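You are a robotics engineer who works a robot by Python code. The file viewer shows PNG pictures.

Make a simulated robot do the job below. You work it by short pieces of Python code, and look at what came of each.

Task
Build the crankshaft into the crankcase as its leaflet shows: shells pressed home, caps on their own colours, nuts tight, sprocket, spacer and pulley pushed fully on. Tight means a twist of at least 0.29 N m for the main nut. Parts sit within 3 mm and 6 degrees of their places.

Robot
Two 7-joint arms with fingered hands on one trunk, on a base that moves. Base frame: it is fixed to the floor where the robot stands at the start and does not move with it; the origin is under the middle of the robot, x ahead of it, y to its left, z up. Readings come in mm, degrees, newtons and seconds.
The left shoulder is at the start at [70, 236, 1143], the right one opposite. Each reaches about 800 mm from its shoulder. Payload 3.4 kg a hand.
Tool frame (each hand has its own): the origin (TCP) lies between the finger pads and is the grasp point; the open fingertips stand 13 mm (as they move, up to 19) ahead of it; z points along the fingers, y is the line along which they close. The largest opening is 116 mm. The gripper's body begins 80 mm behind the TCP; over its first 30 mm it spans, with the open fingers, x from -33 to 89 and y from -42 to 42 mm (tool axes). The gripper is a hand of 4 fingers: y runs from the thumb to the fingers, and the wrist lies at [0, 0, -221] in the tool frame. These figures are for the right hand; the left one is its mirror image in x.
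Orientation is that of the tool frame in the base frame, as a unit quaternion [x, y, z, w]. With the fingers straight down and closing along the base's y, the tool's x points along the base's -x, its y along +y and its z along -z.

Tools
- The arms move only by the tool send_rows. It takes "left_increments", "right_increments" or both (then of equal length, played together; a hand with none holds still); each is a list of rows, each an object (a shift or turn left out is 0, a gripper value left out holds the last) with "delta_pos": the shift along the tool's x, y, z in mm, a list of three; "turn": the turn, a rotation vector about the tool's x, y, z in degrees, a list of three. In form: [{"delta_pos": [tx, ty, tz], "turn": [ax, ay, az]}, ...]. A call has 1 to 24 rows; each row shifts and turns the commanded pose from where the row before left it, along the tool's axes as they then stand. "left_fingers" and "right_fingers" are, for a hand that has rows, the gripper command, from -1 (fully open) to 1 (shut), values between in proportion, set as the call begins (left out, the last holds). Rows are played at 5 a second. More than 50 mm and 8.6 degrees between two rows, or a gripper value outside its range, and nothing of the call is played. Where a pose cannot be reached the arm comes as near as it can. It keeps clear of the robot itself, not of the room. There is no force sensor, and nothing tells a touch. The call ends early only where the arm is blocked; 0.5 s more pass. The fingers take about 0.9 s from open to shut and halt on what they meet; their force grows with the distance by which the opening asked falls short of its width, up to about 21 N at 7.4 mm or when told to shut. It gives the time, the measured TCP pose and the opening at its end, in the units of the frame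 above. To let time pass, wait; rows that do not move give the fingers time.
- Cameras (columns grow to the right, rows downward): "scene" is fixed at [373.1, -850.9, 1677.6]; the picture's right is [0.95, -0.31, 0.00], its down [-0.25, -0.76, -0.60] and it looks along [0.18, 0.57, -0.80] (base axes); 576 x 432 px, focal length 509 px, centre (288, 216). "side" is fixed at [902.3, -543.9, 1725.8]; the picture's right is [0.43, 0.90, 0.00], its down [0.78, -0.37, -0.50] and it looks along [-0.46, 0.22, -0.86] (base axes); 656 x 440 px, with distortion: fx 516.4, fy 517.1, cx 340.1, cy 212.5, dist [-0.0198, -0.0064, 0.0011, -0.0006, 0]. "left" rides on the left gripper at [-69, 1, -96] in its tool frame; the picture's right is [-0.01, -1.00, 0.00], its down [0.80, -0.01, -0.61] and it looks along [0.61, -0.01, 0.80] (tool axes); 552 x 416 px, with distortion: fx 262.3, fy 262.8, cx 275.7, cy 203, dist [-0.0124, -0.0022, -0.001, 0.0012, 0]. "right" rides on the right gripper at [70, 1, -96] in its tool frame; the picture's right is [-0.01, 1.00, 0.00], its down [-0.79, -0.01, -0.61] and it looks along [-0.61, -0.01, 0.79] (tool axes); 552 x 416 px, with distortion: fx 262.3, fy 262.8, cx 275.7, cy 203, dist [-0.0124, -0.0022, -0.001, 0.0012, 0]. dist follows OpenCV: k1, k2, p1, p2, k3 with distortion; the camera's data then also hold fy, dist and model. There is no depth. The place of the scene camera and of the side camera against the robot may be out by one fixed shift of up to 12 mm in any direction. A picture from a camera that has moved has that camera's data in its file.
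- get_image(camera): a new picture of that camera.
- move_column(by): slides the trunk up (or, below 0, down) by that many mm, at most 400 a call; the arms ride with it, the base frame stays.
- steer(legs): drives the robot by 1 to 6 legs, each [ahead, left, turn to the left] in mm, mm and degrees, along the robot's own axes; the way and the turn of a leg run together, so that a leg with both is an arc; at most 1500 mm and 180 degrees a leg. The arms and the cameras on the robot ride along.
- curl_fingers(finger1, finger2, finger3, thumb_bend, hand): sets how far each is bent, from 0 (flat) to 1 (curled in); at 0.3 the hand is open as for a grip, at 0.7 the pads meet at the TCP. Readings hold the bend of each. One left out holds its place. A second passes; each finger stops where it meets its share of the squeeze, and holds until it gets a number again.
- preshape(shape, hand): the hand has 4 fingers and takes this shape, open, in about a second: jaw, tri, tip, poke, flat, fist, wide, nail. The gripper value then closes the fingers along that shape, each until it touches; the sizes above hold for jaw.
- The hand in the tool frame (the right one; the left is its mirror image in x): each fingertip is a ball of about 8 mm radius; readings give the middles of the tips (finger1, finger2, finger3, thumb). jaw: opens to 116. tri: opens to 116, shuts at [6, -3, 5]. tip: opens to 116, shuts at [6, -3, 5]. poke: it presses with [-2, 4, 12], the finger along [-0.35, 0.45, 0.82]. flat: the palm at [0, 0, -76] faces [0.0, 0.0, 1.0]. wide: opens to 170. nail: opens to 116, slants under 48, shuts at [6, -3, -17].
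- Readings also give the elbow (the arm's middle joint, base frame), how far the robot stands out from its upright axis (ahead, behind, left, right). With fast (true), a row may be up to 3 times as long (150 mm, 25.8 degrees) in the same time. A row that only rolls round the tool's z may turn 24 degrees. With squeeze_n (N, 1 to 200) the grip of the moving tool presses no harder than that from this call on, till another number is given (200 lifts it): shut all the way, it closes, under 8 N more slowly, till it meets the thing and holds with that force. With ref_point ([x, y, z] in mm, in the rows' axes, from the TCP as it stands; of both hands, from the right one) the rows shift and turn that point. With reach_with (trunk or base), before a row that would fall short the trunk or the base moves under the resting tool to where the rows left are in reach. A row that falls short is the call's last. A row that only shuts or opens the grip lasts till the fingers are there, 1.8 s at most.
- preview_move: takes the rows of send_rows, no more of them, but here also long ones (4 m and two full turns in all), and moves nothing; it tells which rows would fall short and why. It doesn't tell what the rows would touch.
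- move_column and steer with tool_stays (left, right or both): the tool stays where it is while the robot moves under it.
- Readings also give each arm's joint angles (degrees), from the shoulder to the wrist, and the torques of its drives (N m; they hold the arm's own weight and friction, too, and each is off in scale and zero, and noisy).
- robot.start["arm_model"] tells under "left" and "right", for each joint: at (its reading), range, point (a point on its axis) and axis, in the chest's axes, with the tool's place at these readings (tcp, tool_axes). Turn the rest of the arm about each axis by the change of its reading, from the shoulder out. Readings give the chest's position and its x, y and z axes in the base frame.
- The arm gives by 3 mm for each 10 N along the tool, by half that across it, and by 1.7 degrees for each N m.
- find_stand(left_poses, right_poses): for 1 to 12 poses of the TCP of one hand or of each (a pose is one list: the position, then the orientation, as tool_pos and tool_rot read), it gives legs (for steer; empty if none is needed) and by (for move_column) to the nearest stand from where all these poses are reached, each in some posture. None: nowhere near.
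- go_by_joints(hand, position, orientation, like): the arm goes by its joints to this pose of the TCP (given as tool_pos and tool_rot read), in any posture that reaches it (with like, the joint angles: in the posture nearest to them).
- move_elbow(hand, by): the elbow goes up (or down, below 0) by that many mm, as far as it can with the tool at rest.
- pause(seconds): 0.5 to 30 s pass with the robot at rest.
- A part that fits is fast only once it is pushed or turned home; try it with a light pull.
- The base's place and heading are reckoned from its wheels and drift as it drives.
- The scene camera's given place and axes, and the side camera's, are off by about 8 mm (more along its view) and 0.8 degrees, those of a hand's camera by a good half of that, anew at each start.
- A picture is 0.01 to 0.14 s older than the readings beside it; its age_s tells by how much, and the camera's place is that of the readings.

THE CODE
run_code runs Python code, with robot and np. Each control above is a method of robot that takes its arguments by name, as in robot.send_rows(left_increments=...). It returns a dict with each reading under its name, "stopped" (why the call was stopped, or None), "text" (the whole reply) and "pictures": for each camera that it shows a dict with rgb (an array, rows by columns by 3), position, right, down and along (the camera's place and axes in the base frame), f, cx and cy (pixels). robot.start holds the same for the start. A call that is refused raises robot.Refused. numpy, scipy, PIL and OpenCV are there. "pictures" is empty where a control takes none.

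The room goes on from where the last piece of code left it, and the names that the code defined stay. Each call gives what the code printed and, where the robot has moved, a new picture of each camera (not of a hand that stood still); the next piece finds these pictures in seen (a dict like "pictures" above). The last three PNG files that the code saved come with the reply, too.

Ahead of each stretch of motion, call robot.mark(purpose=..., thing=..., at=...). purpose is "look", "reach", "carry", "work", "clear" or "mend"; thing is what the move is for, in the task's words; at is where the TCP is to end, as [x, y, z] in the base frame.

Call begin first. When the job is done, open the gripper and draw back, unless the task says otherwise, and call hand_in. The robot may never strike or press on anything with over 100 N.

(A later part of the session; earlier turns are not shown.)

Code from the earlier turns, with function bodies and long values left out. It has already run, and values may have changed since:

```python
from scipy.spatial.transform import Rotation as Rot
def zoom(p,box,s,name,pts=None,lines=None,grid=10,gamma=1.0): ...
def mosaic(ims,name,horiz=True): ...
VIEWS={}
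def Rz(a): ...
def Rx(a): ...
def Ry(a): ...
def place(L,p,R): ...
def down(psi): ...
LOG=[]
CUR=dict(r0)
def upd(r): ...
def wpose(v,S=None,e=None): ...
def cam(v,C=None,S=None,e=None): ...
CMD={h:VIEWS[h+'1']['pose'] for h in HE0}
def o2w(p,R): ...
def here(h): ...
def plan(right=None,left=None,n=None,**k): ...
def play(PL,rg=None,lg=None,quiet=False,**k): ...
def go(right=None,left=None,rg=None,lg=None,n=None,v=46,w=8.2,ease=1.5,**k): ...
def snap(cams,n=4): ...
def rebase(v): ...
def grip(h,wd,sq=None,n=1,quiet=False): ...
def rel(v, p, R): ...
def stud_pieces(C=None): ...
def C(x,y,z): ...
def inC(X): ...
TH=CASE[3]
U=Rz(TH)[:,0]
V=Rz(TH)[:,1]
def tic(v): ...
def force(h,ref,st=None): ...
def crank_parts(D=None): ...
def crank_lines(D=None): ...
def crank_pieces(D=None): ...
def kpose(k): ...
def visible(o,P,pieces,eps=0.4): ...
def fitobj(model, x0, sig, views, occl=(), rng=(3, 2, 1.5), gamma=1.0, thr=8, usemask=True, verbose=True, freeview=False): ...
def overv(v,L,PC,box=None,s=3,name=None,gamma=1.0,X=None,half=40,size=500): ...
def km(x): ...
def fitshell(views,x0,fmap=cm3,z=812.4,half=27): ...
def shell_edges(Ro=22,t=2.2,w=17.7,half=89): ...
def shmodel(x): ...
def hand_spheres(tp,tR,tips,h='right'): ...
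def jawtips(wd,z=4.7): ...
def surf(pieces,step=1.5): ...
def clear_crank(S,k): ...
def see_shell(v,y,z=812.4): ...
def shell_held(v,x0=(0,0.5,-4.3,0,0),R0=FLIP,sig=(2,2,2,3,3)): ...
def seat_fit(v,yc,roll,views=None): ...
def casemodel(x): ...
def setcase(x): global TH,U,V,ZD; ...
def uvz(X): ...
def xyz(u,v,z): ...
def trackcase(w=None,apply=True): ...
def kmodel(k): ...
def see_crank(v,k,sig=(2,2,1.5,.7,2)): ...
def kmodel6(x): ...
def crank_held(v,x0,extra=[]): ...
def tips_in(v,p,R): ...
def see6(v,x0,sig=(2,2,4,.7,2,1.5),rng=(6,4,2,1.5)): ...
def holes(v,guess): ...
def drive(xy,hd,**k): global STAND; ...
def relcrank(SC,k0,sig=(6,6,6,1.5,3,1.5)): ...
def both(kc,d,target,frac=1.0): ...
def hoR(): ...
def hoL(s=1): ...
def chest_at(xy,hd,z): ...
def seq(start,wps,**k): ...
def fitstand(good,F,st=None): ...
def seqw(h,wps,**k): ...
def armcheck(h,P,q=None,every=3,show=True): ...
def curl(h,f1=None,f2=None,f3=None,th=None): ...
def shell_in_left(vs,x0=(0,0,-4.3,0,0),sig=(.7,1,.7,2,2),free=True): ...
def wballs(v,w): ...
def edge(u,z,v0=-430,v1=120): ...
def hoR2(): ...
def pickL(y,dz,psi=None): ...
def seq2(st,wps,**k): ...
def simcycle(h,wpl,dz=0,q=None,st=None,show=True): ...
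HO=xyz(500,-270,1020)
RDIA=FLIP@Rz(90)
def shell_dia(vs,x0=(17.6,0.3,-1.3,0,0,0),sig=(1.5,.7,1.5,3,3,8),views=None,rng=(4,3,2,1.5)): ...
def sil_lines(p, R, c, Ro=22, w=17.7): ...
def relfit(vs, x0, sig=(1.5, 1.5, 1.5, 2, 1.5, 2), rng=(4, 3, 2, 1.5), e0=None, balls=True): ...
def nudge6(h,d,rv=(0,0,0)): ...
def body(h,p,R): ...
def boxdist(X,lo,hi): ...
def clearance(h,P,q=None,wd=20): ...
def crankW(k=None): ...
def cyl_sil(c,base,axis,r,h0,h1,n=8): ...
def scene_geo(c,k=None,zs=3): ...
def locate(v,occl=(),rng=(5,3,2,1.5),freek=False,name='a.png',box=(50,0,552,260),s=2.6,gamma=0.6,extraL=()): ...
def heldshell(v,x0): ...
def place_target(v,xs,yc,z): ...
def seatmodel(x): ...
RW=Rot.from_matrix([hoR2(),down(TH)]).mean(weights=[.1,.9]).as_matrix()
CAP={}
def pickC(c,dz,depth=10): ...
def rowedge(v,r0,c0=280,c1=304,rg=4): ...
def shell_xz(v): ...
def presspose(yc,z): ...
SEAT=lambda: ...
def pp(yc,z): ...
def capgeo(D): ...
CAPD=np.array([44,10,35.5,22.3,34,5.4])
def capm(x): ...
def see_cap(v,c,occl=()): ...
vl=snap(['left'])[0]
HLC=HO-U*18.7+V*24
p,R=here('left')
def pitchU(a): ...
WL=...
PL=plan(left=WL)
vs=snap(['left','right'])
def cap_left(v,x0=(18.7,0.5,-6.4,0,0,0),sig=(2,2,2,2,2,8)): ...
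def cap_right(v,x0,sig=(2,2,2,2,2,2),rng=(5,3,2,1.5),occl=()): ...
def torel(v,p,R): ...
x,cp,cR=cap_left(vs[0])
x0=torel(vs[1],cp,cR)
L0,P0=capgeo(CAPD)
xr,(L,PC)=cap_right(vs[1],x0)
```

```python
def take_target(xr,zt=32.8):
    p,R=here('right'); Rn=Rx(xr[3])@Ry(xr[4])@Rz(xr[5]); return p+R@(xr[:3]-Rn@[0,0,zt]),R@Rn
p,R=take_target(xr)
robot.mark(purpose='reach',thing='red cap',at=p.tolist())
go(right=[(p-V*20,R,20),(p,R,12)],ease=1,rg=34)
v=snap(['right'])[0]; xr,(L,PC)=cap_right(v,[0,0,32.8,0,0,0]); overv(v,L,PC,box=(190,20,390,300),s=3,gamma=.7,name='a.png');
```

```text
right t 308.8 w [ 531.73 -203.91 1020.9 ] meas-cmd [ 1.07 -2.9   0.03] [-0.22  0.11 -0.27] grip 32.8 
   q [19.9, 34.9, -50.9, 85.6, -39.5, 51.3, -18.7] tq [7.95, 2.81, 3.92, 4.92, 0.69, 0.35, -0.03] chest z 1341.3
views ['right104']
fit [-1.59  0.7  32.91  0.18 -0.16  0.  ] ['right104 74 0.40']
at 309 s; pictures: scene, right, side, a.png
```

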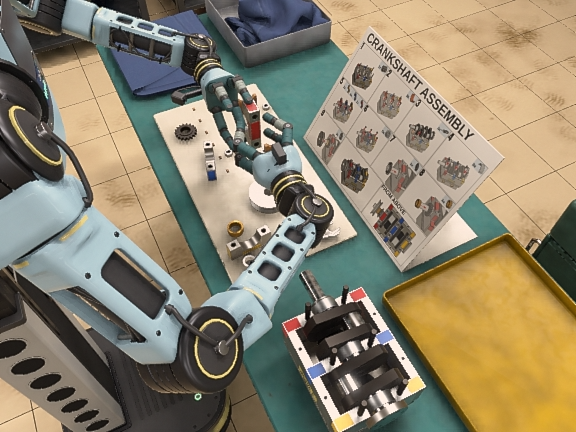

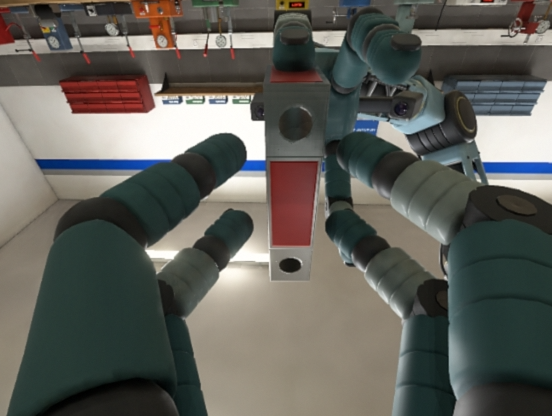

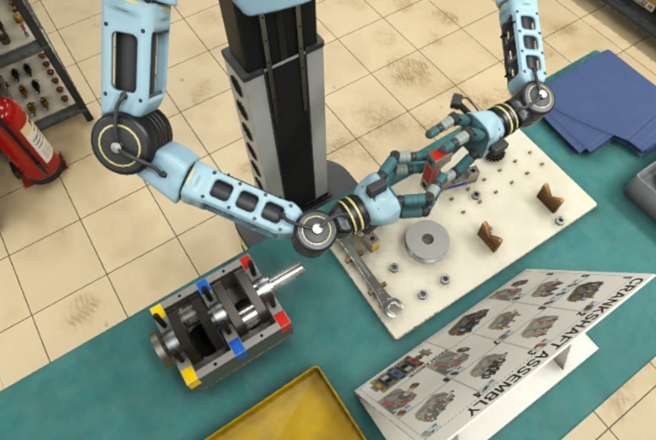

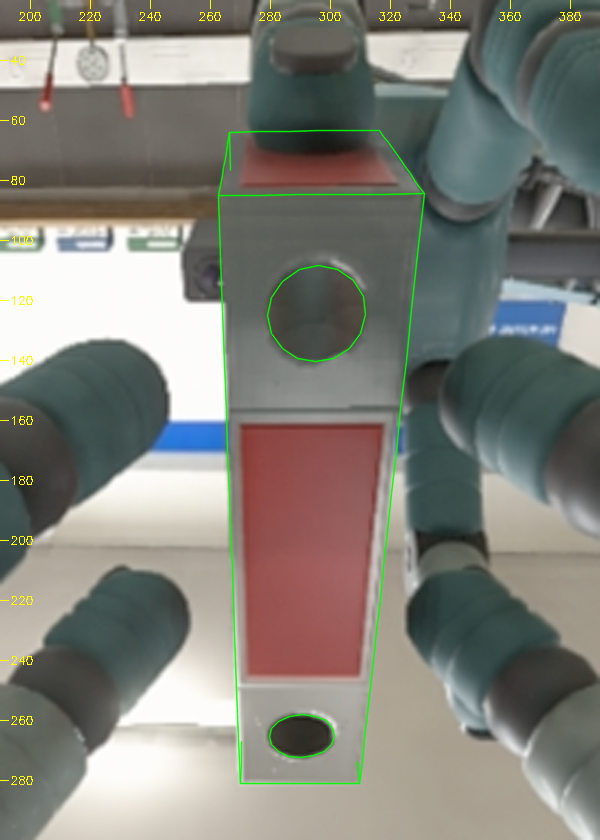

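```python
grip('right',8,sq=16,n=3)
v=snap(['right'])[0]; xr,(L,PC)=cap_right(v,xr)
if abs(xr[2]-32.5)<3 and CUR['right_grip_width']>12:
    robot.mark(purpose='clear',thing='red cap',at=(here('left')[0]+V*35).tolist())
    grip('left',106,n=2,quiet=True); print(CUR['right_fingertips'])
    vs=snap(['right','left']); v=vs[0]; xr,(L,PC)=cap_right(v,xr)
overv(v,L,PC,box=(190,20,390,300),s=3,gamma=.7,name='a.png');
```

```text
right t 309.9 w [ 531.54 -203.61 1020.8 ] meas-cmd [ 0.87 -2.6  -0.07] [-0.27  0.05 -0.1 ] grip 18.1 
   q [19.9, 34.8, -50.9, 85.5, -39.5, 51.3, -18.7] tq [8.71, 3.21, 4.33, 4.43, 0.71, 0.14, 0.01] chest z 1341.3
   tips [[19.0, 15.5, 3.5], [-19.1, 14.6, 4.0], [-18.6, -15.6, 3.7], [19.5, -15.2, 2.9]]
views ['right105']
fit [-1.7   0.36 32.05  0.04 -0.33  0.1 ] ['right105 67 0.26']
[[19.0, 15.5, 3.5], [-19.1, 14.6, 4.0], [-18.6, -15.6, 3.7], [19.5, -15.2, 2.9]]
views ['right106', 'left106']
fit [-1.75  0.54 31.86 -0.21 -0.16  0.11] ['right106 63 0.27']
at 311 s; pictures: scene, right, left, side, a.png
```

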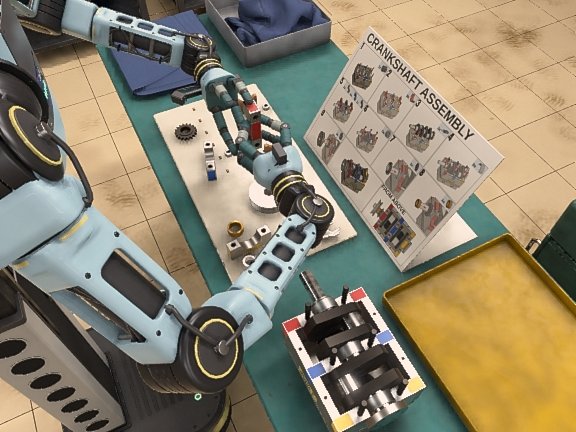

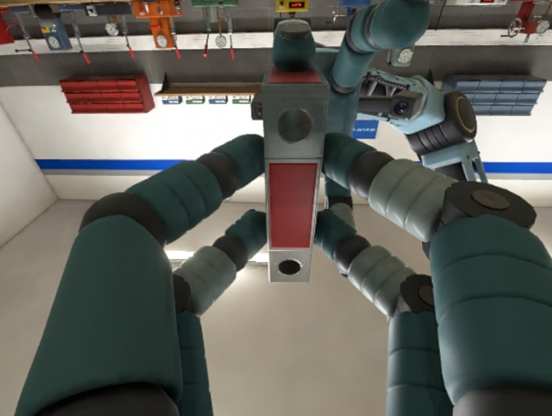

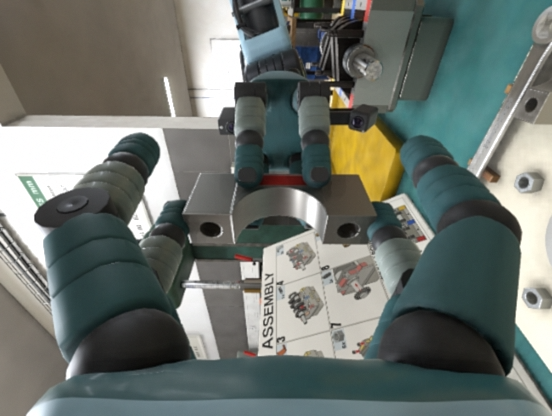

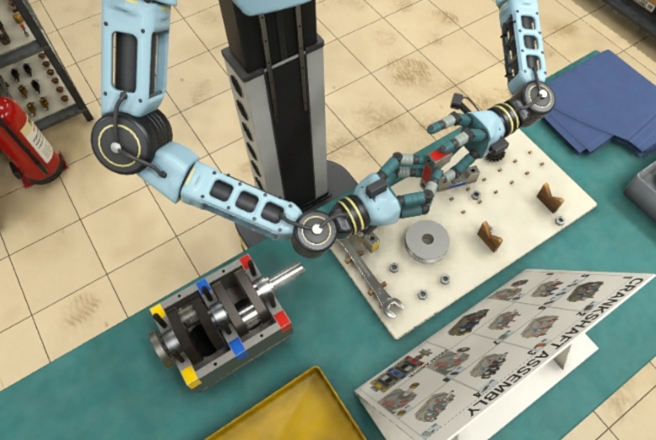

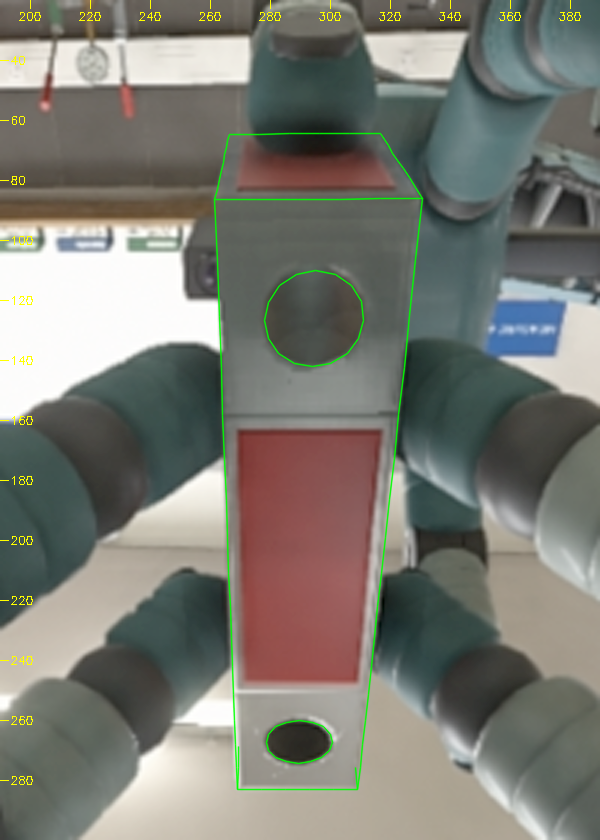

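```python
for l in LOG[-3:]: print(l['clock'],l['left_fingertips'],l['left_bend'],l['left_grip_width'],l['left_joint torques'],l['right_joint torques'])
print(LOG[-1]['text'][:600])
vs=snap(['left']); print(VIEWS[vs[0]]['tips'])
```

```text
308.8 [[-18.7, 49.6, 4.5], [19.5, 50.0, 3.8], [19.6, -51.3, 5.4], [-18.9, -49.1, 5.2]] [0.42, 0.41, 0.41, 0.42] 81.7 [5.47, 2.96, 4.47, 7.71, 1.52, 0.33, -0.03] [7.95, 2.81, 3.92, 4.92, 0.69, 0.35, -0.03]
309.9 [[-18.7, 49.6, 4.5], [19.5, 50.0, 3.8], [18.9, -50.3, 4.9], [-18.9, -49.1, 5.2]] [0.42, 0.41, 0.41, 0.42] 81.7 [5.47, 3.65, 4.44, 7.49, 1.49, 0.39, -0.01] [8.71, 3.21, 4.33, 4.43, 0.71, 0.14, 0.01]
311.4 [[-19.7, 61.1, 4.7], [19.5, 51.4, 6.8], [19.6, -51.8, 6.8], [-19.2, -60.4, 5.0]] [0.34, 0.39, 0.4, 0.34] 103.9 [5.6, 1.11, 3.55, 8.22, 1.32, 0.49, -0.02] [9.36, 0.96, 3.88, 5.27, 0.82, 0.09, 0.01]
clock: 311.4
left_tool_pos: [508.0, -177.4, 1022.1]
left_tool_rot: [0.705, 0.056, 0.05, 0.705]
left_grip_width: 103.9
left_shape: jaw
left_bend: [0.34, 0.39, 0.4, 0.34]
left_fingertips: [[-19.7, 61.1, 4.7], [19.5, 51.4, 6.8], [19.6, -51.8, 6.8], [-19.2, -60.4, 5.0]]
left_joint angles: [15.2, 39.6, -44.8, 87.4, -39.9, 59.5, 71.2]
left_joint torques: [5.6, 1.11, 3.55, 8.22, 1.32, 0.49, -0.02]
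left_elbow: [205.7, 138.7, 1130.2]
right_tool_pos: [530.9, -201.3, 1020.9]
right_tool_rot: [-0.528, 0.475, 0.528, 0.466]
right_grip_width: 18.2
right_shape: tip
right_bend: [0.65, 0.65, 0.65, 0.64]
right_fi
views ['left107']
[[-19.7  61.1   4.7]
 [ 19.5  51.4   6.8]
 [ 19.6 -51.8   6.8]
 [-19.2 -60.4   5. ]]
at 311 s; pictures: none, as the robot has not moved
```

```python
upd(robot.pause(seconds=0.6)); print(CUR['clock'],CUR['left_fingertips'],CUR['left_bend'],CUR['left_grip_width'],CUR['right_fingertips'])
vs=snap(['left','right'])
mosaic([zoom(cam(vs[0]),(110,150,230,280),6,None,gamma=.7),zoom(cam(vs[0]),(330,150,450,280),6,None,gamma=.7)],'a.png');
```

```text
312.0 [[-19.7, 61.1, 4.7], [18.7, 54.6, 5.7], [18.9, -53.1, 6.5], [-19.2, -60.4, 5.0]] [0.34, 0.38, 0.39, 0.34] 103.4 [[19.0, 15.5, 3.5], [-19.1, 14.6, 4.0], [-18.6, -15.6, 3.7], [19.5, -15.2, 2.9]]
views ['left108', 'right108']
at 312 s; pictures: scene, side, a.png
```

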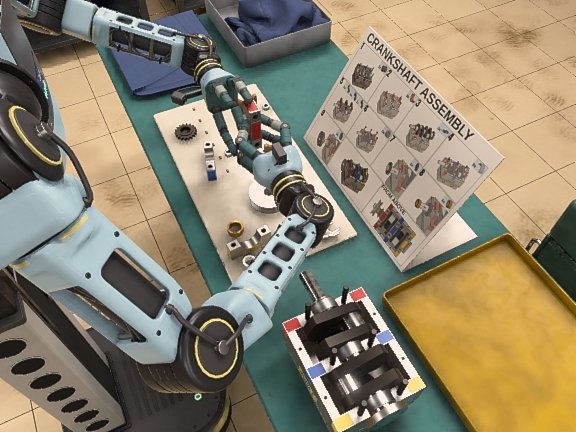

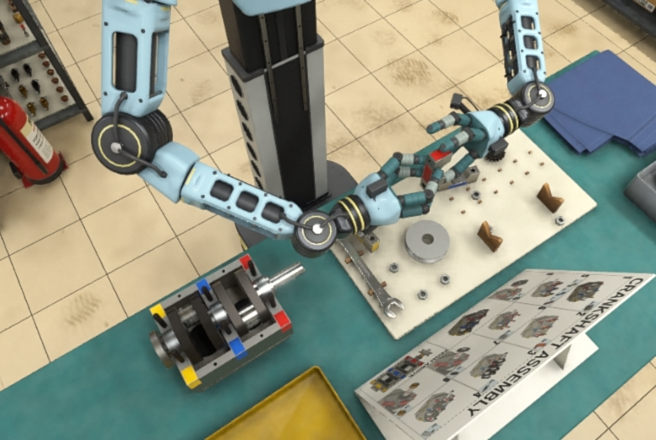

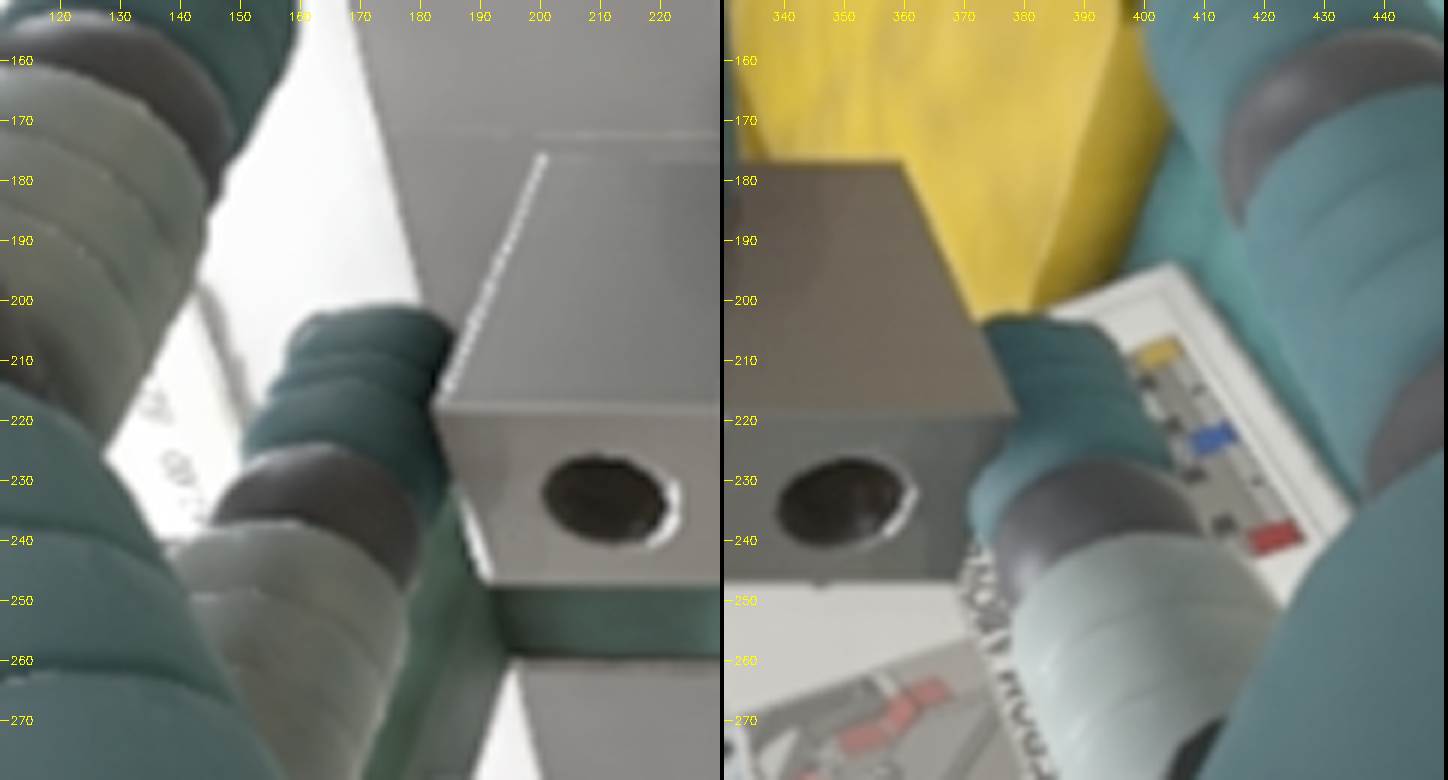

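```python
grip('left',116,n=1); 
vs=snap(['right','left']); v=vs[0]; xr,(L,PC)=cap_right(v,xr)
rebase(vs[0]); rebase(vs[1]); pl,Rl=here('left'); pr,Rr=here('right')
def capdown(xr,yc,zb):
    # tool pose that puts the held cap's split face level over the journal at height zb
    R=down(TH)@(Rx(xr[3])@Ry(xr[4])@Rz(xr[5])).T; return C(0,yc,zb)-R@xr[:3],R
pf,Rf=pickC(CAP['blue'],45); pc,Rc=capdown(xr,84.1,66)
WR=[(pr-V*30,Rr,20),(C(0,135,135),RW),(pc+[0,0,22],Rc),(pc,Rc,20)]; WL=[(pl+V*30,Rl,20),(pf+[0,0,45],Rf),(pf,Rf)]
PL=plan(right=WR,left=WL,v=42); clearance('right',PL['right']); Q=armcheck('left',PL['left'],every=6)
print([round(float(inC(np.array([o2w(p_,R_)[0]+o2w(p_,R_)[1]@[s*46,0,32] for s in(-1,1)])[k])[2])) for p_,R_ in PL['right'] for k in (0,)])
```

```text
left t 312.6 w [ 510.63 -180.24 1023.8 ] meas-cmd [1.79 1.9  3.8 ] [ 0.05  0.41 -0.19] grip 115.7 
   q [15.2, 39.5, -44.9, 87.5, -40.0, 59.5, 71.2] tq [4.7, 3.47, 3.6, 5.95, 0.84, 0.16, 0.03] chest z 1341.3
   tips [[-18.7, 65.8, 4.2], [19.1, 65.6, 5.1], [19.5, -65.1, 4.6], [-18.8, -66.7, 4.9]]
views ['right109', 'left109']
fit [-1.71  0.47 32.1  -0.1  -0.52  0.16] ['right109 70 0.21']
right 20 case clearance 34 lowest 927 end q [  57   74  -77  116 -106   78  133] margin J4 14
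0 [ 16  40 -45  87 -40  60  71] elbow [ 228  112 1131] wrist [ 482  -19 1024] tcp [ 483 -240 1023]
6 [ 22  55 -51  99 -57  54  85] elbow [ 230  164 1184] wrist [ 477   17 1085] tcp [ 468 -184  992]
12 [  35   60  -65  114 -100   60  120] elbow [ 250  177 1216] wrist [ 456  -34 1141] tcp [ 445 -138  946]
18 [  37   49  -77  111 -132   76  136] elbow [ 274  143 1186] wrist [ 428 -104 1096] tcp [ 428 -104  874]
19 [  37   49  -78  110 -133   75  136] elbow [ 274  141 1183] wrist [ 428 -104 1087] tcp [ 428 -104  866]
[166, 166, 165, 163, 159, 156, 151, 147, 142, 137, 131, 126, 121, 117, 112, 108, 101, 87, 72, 66]
at 313 s; pictures: scene, left, side
```

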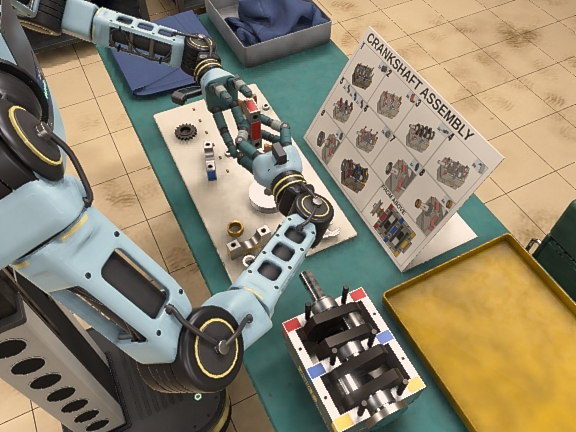

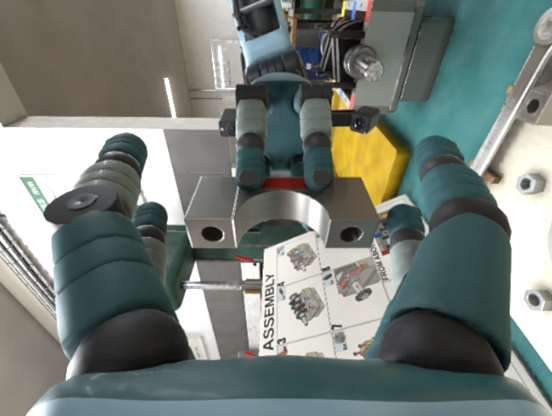

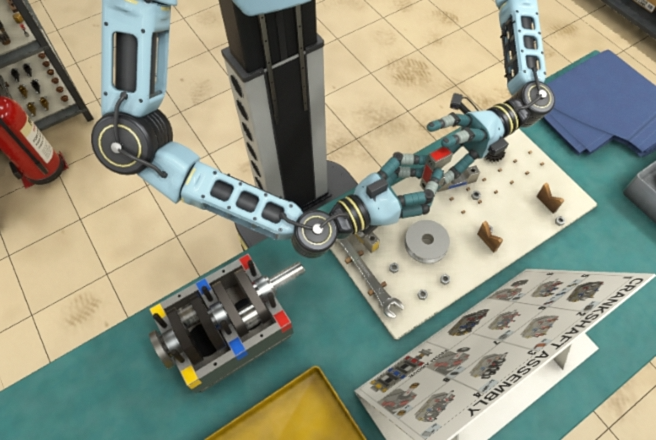

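```python
robot.mark(purpose='carry',thing='red cap',at=capdown(xr,84.1,14)[0].tolist())
play(PL,lg=107)
vs=snap(['right','left']); v=vs[0]; vl=vs[1]
xr,(L,PC)=cap_right(v,xr); locate(v,PC,box=(0,0,500,300),s=2.4,extraL=L)
def cap_in_case(v,xr):
    tp,tR=wpose(v); R=tR@Rx(xr[3])@Ry(xr[4])@Rz(xr[5]); p=tp+tR@xr[:3]
    print('cap in case',inC(p),'rot',Rot.from_matrix(Rz(TH).T@R@down(0).T).as_rotvec(degrees=True),'holes',[inC(p+R@[s*34,0,0]) for s in(1,-1)])
cap_in_case(v,xr)
```

```text
right t 318.0 w [ 553.6  -520.81  998.1 ] meas-cmd [-0.1   0.6   0.67] [ 0.6  -0.    0.36] grip 18.1 
   q [59.8, 74.5, -79.3, 116.9, -104.9, 77.2, 133.2] tq [9.35, 3.88, 6.5, 1.99, 0.0, 0.07, 0.03] chest z 1341.4
left t 318.0 w [437.88 -50.7  864.4 ] meas-cmd [-0.22 -3.1  -1.1 ] [-0.13 -0.22  0.22] grip 108.0 
   q [36.2, 49.1, -77.4, 110.5, -132.9, 75.0, 136.6] tq [4.95, 3.57, 3.97, 4.81, -0.05, -0.02, -0.02] chest z 1341.4
views ['right110', 'left110']
fit [-1.7   0.58 32.78 -0.01  0.63 -0.12] ['right110 72 0.33']
right110 n 256 med 0.31 eps [ 0.68  0.68 -0.63  0.11 -0.02  0.11] crank 
tool in case [-0.56 85.11 98.73] [0.55 0.56 0.65] cmd [-1.42 83.69 98.11]
cap in case [ 0.86 86.07 65.95] rot [0.63 1.11 0.77] holes [array([-33.14,  85.6 ,  66.6 ]), array([34.85, 86.53, 65.3 ])]
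at 318 s; pictures: scene, right, left, side, a.png
```

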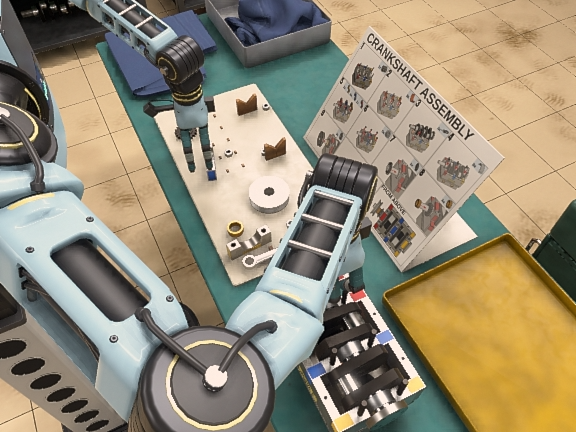

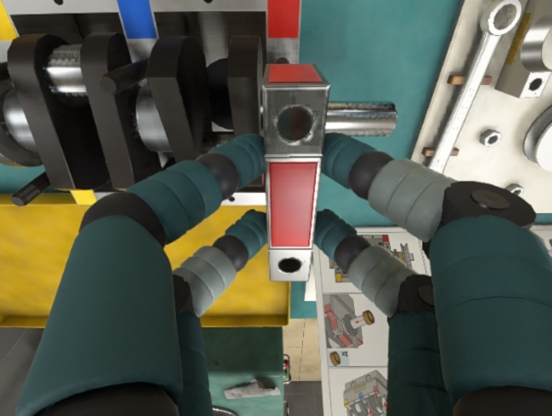

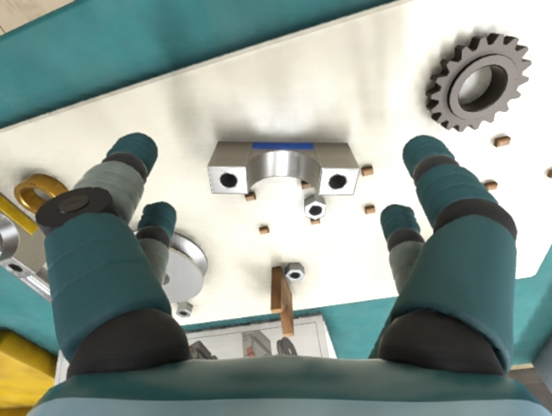

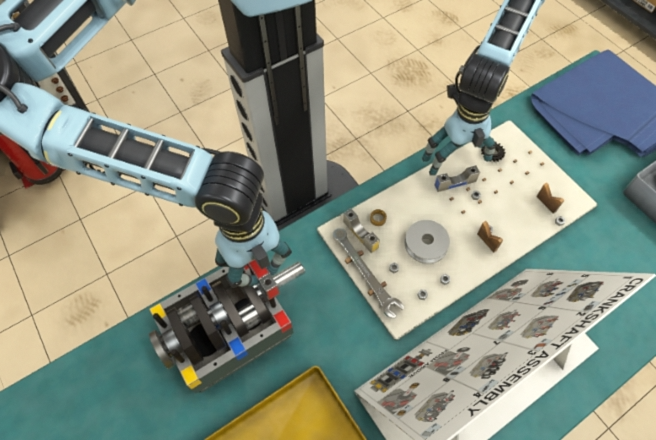

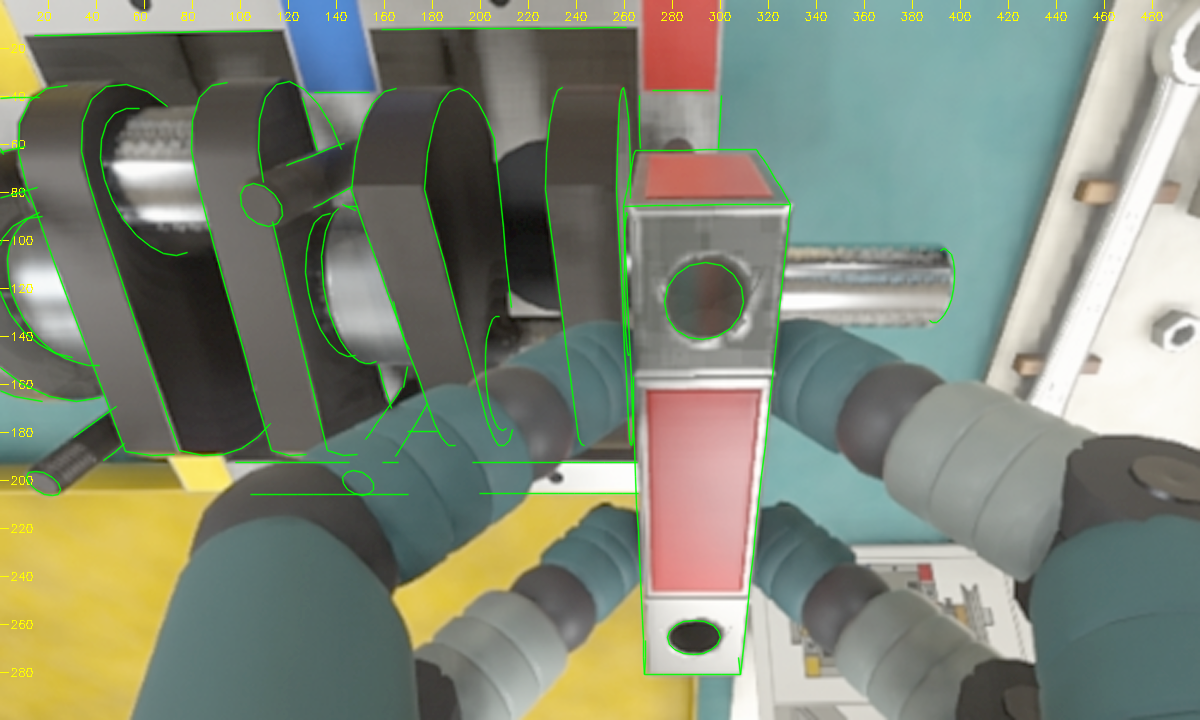

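```python
def capto(v,xr,yc,zb): return rel(v,*capdown(xr,yc,zb))
p,R=capto(v,xr,84.1,53.5); go(right=[(p,R,8)],ease=1)
v=snap(['right'])[0]; xr,(L,PC)=cap_right(v,xr); locate(v,PC,box=(100,0,450,300),s=2.4,extraL=L); cap_in_case(v,xr)
```

```text
right t 319.3 w [ 552.87 -523.2   985.5 ] meas-cmd [ 0.45 -0.01  0.54] [ 0.22  0.08 -0.01] grip 18.1 
   q [58.4, 74.3, -80.3, 117.4, -108.2, 75.5, 135.7] tq [8.43, 4.82, 6.17, 2.27, -0.05, -0.06, 0.05] chest z 1341.4
views ['right111']
fit [-1.67  0.54 32.76 -0.25  0.66  0.01] ['right111 71 0.24']
right111 n 213 med 0.33 eps [ 0.37  1.47  0.05  0.08 -0.03  0.19] crank 
tool in case [-2.3  84.14 86.4 ] [-0.29 -0.6  -0.37] cmd [-2.91 82.1  85.64]
cap in case [-0.31 84.45 53.65] rot [-0.12  0.1  -0.37] holes [array([-34.31,  84.67,  53.71]), array([33.69, 84.23, 53.59])]
at 319 s; pictures: scene, right, side, a.png
```

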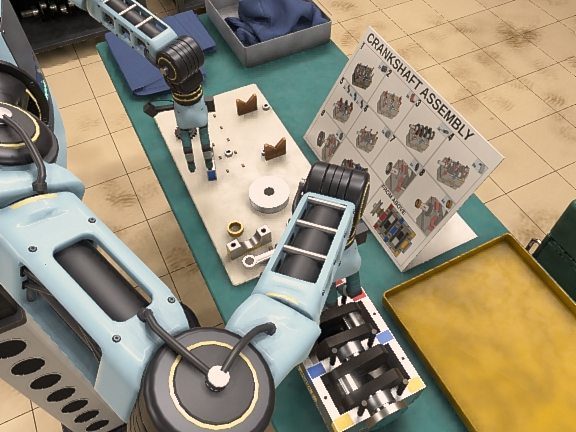

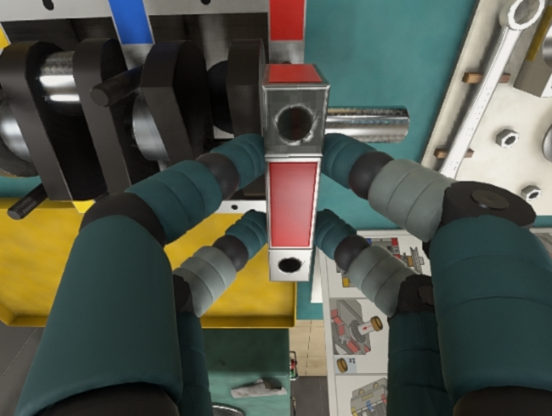

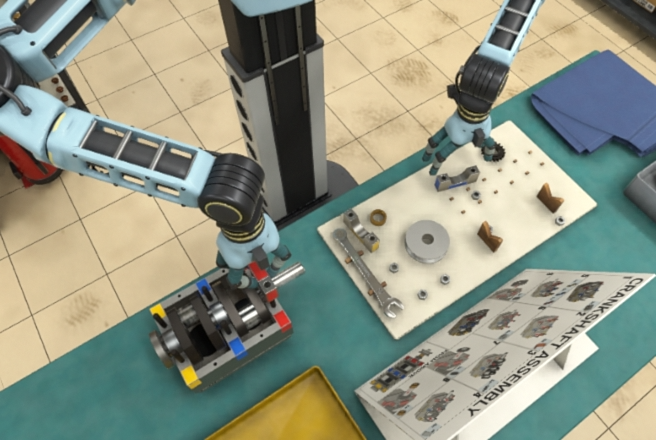

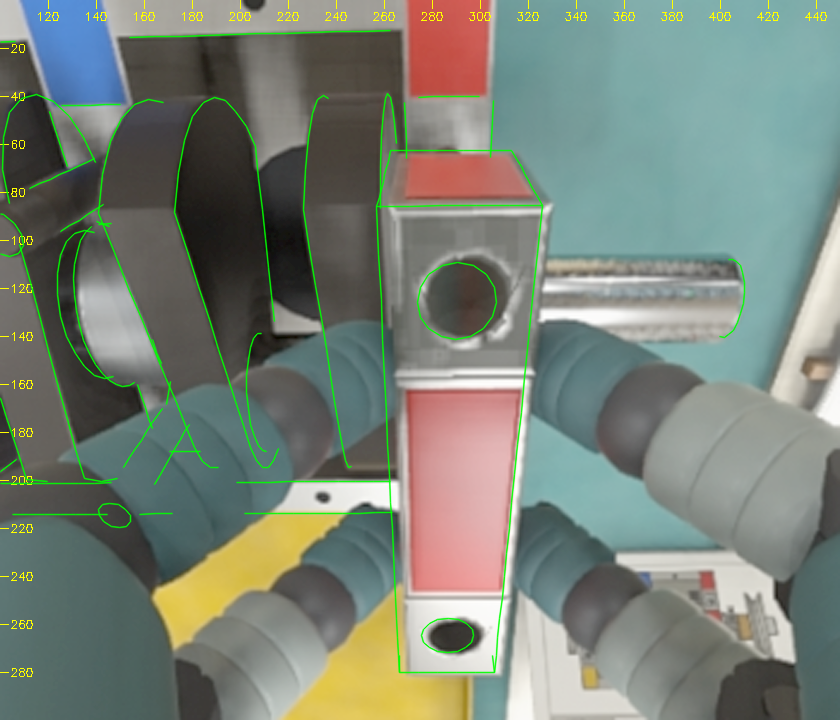

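```python
ref=dict(CUR); p,R=here('right'); p=p+U*0.2-V*0.3
go(right=[(p+[0,0,-9],R,4)],ease=1); F=force('right',ref)
v=snap(['right'])[0]; xr2,(L,PC)=cap_right(v,xr); locate(v,PC,name=None); cap_in_case(v,xr2)
tp,tR=wpose(v); zb=inC(tp+tR@xr2[:3])[2]
if zb<47.5:
    p,R=here('right'); go(right=[(p+[0,0,15.8-zb],R,8)],ease=1); F=force('right',ref)
    v=snap(['right'])[0]; xr2,(L,PC)=cap_right(v,xr2); locate(v,PC,name=None); cap_in_case(v,xr2)
```

```text
right t 320.4 w [ 550.77 -523.08  976.6 ] meas-cmd [-1.9   0.36  0.64] [0.22 0.08 0.1 ] grip 18.0 
   q [57.5, 73.7, -80.8, 116.5, -109.2, 74.4, 135.8] tq [8.22, 3.73, 5.91, 2.51, 0.2, 0.04, 0.07] chest z 1341.4
   push on the world F [ 1.13  2.52 -0.72] M [-0.49  0.51 -0.03]
views ['right112']
fit [-1.78  0.74 32.85 -0.93  0.48 -0.46] ['right112 74 0.30']
right112 n 181 med 0.38 eps [ 1.45  1.7  -0.34  0.04 -0.09  0.13] crank 
tool in case [-2.77 84.38 76.99] [-0.36 -0.63 -0.35] cmd [-2.71 81.8  76.64]
cap in case [-0.66 84.86 44.16] rot [ 0.49 -0.09  0.12] holes [array([-34.66,  84.78,  44.1 ]), array([33.34, 84.93, 44.21])]
right t 321.9 w [ 553.27 -523.51  948.7 ] meas-cmd [ 0.6  -0.04  1.1 ] [0.22 0.08 0.1 ] grip 18.0 
   q [54.7, 71.5, -82.2, 113.2, -111.8, 71.0, 135.7] tq [8.06, 4.37, 5.68, 2.11, 0.08, 0.09, 0.01] chest z 1341.4
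   push on the world F [ 1.01  0.77 -1.46] M [-0.2   0.43  0.03]
views ['right113']
fit [-1.9   0.36 33.08  0.19 -0.29 -0.17] ['right113 71 0.33']
right113 n 134 med 0.43 eps [-0.1   1.69 -0.92  0.03 -0.16  0.12] crank 
tool in case [-2.46 84.07 47.9 ] [-0.42 -0.7  -0.34] cmd [-2.71 81.8  48.28]
cap in case [-0.2  84.12 14.85] rot [-0.71 -0.92 -0.16] holes [array([-34.19,  84.22,  14.3 ]), array([33.8 , 84.03, 15.4 ])]
at 322 s; pictures: scene, right, side
```

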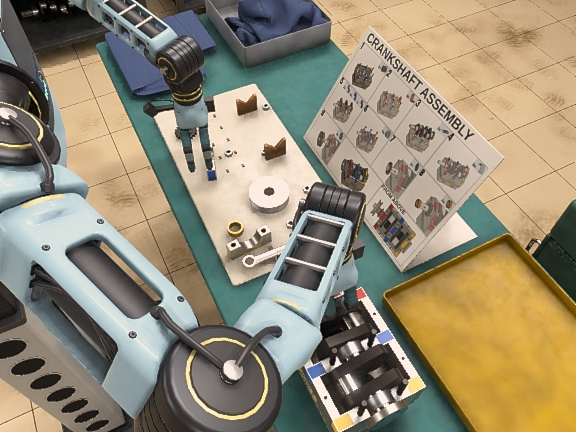

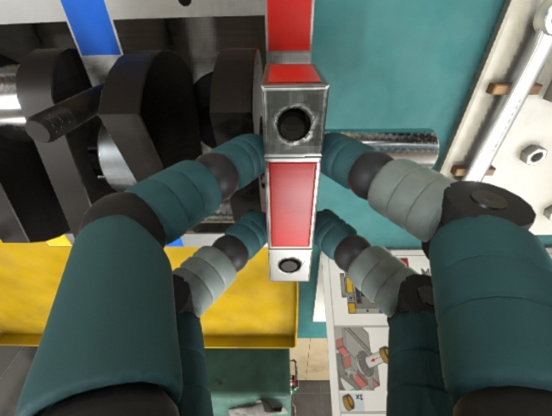

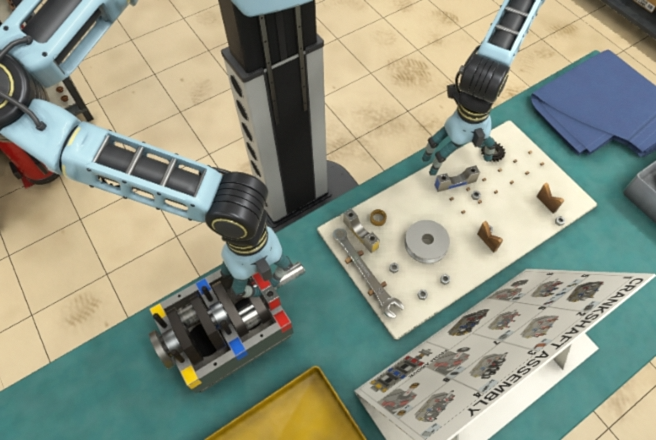

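```python
grip('right',32,n=2)
v=snap(['right'])[0]
def capseat(x):
    L0,P0=capgeo(CAPD); R=Rz(TH+x[3])@Ry(180+x[4])@Rx(x[5]); return place(L0,C(*x[:3]),R),place(P0,C(*x[:3]),R)
def see_seat(v,yc,z0=0,name='a.png'):
    locate(v,capseat([0,yc,z0,0,0,0])[1],name=None)
    x=fitobj(capseat,[0,yc,z0,0,0,0],[.5,.5,3,.5,1,1],[v],rng=(5,3,2,1.5),gamma=.7,occl=crankW()[1]+stud_pieces())
    L,PC=capseat(x); overv(v,L,PC+crankW()[1],box=(190,30,390,280),s=3,gamma=.7,name=name); return x
x=see_seat(v,84.1)
```

```text
right t 323.6 w [ 550.3  -521.07  946.9 ] meas-cmd [-2.4   2.36 -0.7 ] [-0.02  0.18  0.1 ] grip 33.4 
   q [54.8, 71.4, -82.2, 113.3, -111.9, 71.2, 135.9] tq [6.99, 4.19, 3.9, 1.31, 0.04, 0.07, 0.01] chest z 1340.4
   tips [[19.0, 24.1, 4.3], [-19.2, 24.1, 4.9], [-18.4, -23.9, 4.8], [18.4, -27.4, 4.8]]
views ['right114']
right114 n 175 med 0.37 eps [ 1.81  1.46 -0.04 -0.01 -0.08  0.08] crank 
tool in case [-2.96 84.8  48.47] [-0.64 -0.59 -0.45] cmd [-2.71 81.8  48.28]
fit [ 0.39 84.29 -0.59 -0.07 -0.22  0.13] ['right114 80 0.35']
at 324 s; pictures: scene, right, side, a.png
```

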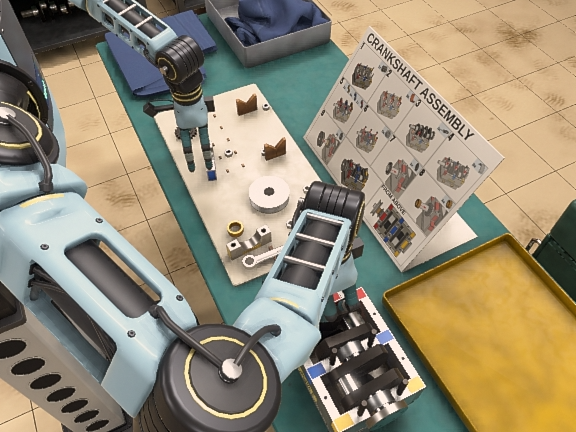

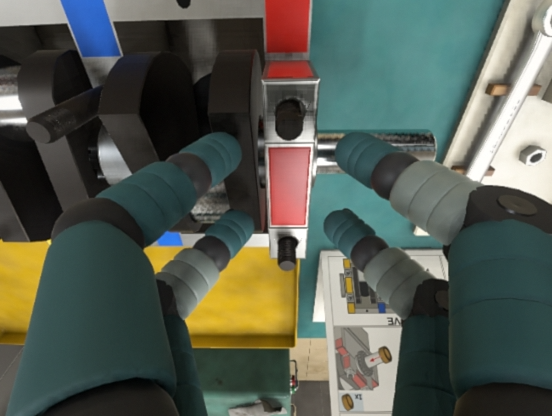

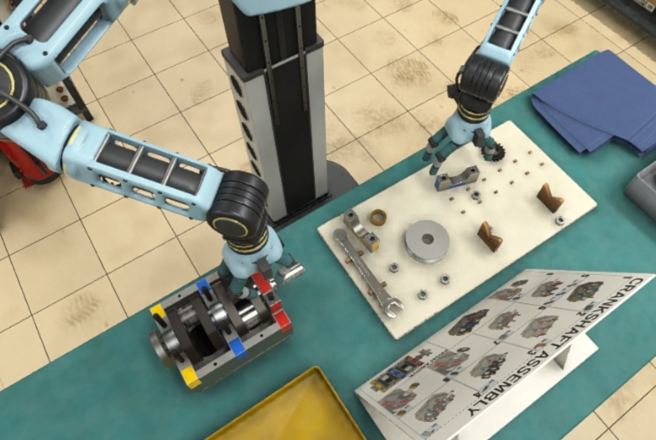

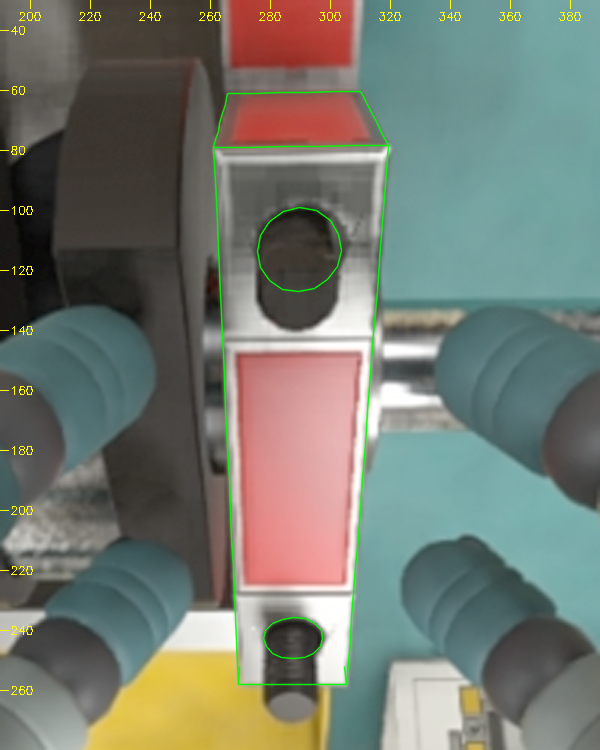

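```python
def press_cap(v,yc,name):
    robot.mark(purpose='work',thing=name,at=C(0,yc,44).tolist())
    p,R=rel(v,C(0,yc,55),down(TH)); go(right=[(p,R,10)],ease=0.01,quiet=True); ref=dict(CUR)
    go(right=[(p,R),(p+[0,0,-0.5],R,0.5),(p+[0,0,-5],R,5),(p+[0,0,-13],R,4)],ease=0.01,rg=1); F=force('right',ref); print(CUR['right_fingertips'])
    return F
F=press_cap(v,84.1,'red cap')
v=snap(['right'])[0]; x=see_seat(v,84.1)
xb,d=see_cap(vl,CAP['blue'])
```

```text
right t 327.0 w [ 554.1  -520.92  949.9 ] meas-cmd [-1.63  2.81  8.76] [ 0.06 -0.72  0.01] grip 0.0 
   q [54.6, 71.1, -81.6, 111.9, -111.0, 70.6, 134.1] tq [1.18, 1.56, -0.86, 0.3, 0.3, -0.7, 0.0] chest z 1340.0
   push on the world F [  2.82   5.05 -25.32] M [-0.45  0.25 -0.03]
[[18.2, 5.3, 4.5], [-19.0, 4.0, 5.5], [-18.8, -4.8, 4.6], [18.0, -3.8, 2.9]]
views ['right115']
right115 n 150 med 0.43 eps [ 1.26  0.79 -0.61  0.09 -0.14  0.11] crank 
tool in case [ 0.63 84.   50.33] [ 0.21 -0.9  -0.  ] cmd [ 0.25 81.1  41.82]
fit [ 0.53 83.9  -1.49 -0.11 -0.33  0.39] ['right115 43 0.19']
fit [456.63 -50.62 824.51  81.59] ['left110 129 0.25']
cap in tool [18.01 -2.56 40.7 ] dyaw -0.1
at 328 s; pictures: scene, right, side, a.png
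```

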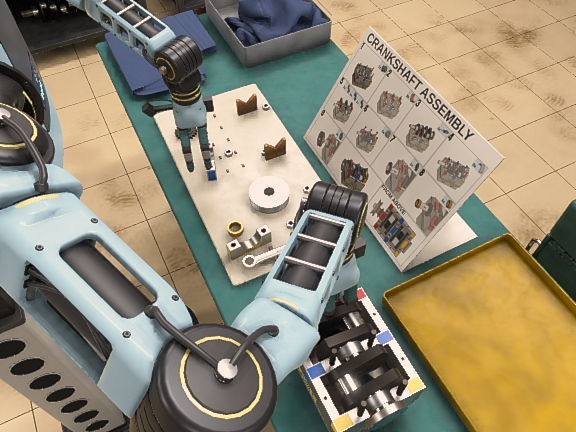

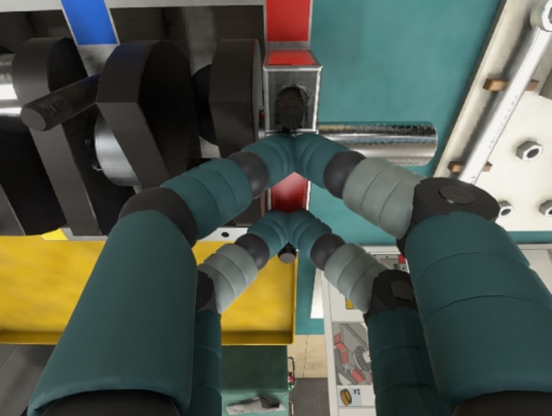

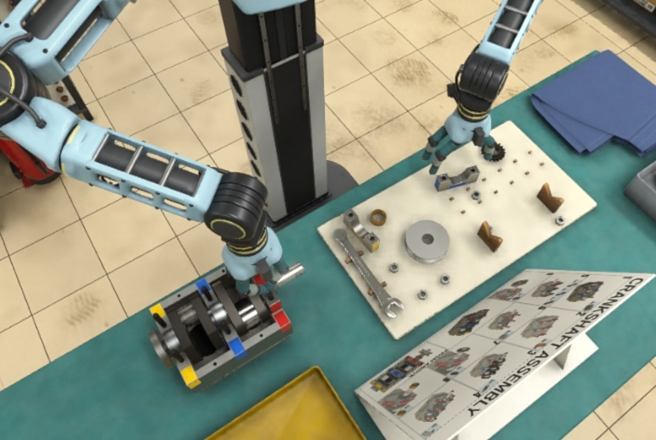

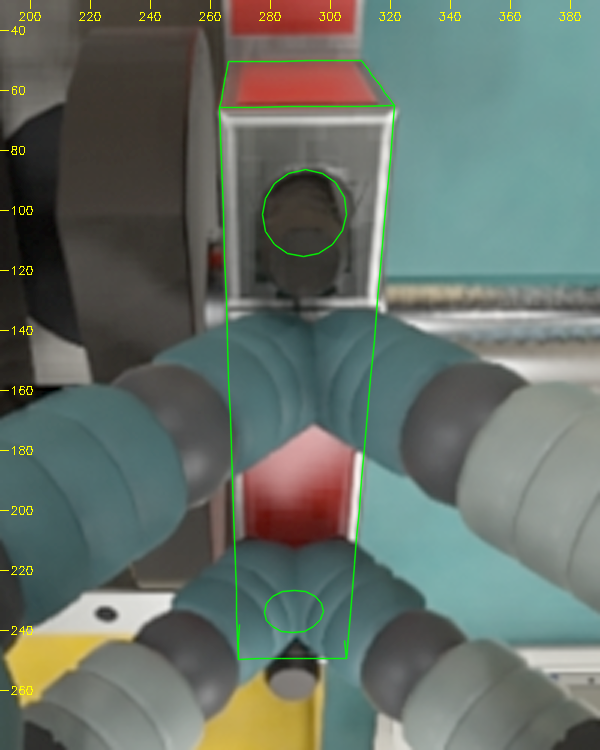

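```python
CAP['blue']=xb.copy()
pL,RL=nudge6('left',d-[18.8,0,-6.0])
robot.mark(purpose='reach',thing='blue cap',at=pL.tolist())
def back_right(yc): return [(C(0,yc,62),down(TH),18),(C(0,yc,95),down(TH),35),(C(0,max(yc+40,40),125),RW),(HO-V*50,hoR2())]
PL=plan(right=back_right(83)); clearance('right',PL['right'])
a=plan(left=[(pL+[0,0,20],RL,25),(pL,RL,12)],ease=1)['left']; n=len(PL['right']); PL['left']=[CMD['left']]*(n-len(a))+a
play(PL,rg=34)
vl=snap(['left'])[0]; x,d=see_cap(vl,CAP['blue']); L,PC=capm(x); overv(vl,L,PC,box=(130,100,430,300),s=2,name='a.png');
```

```text
right 19 case clearance 16 lowest 926 end q [ 23  41 -54  82 -31  59 -24] margin J4 16
right t 333.1 w [ 535.21 -253.26 1020.2 ] meas-cmd [-2.2 -0.4  0.2] [0.49 0.32 0.11] grip 34.9 
   q [23.3, 42.5, -55.6, 84.1, -28.8, 57.4, -25.3] tq [8.87, 3.34, 4.35, 4.02, 0.71, 0.42, -0.01] chest z 1340.5
left t 333.1 w [437.02 -46.99 817.7 ] meas-cmd [-0.68 -2.04 -1.1 ] [-0.47 -0.2   0.11] grip 108.0 
   q [34.7, 45.7, -80.6, 101.8, -135.2, 68.4, 135.1] tq [4.83, 3.26, 3.85, 5.07, -0.04, -0.02, 0.0] chest z 1340.5
views ['left116']
fit [456.07 -51.11 824.23  81.55] ['left116 124 0.26']
cap in tool [19.29  0.97 -6.4 ] dyaw -0.1
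at 333 s; pictures: scene, right, left, side, a.png
```

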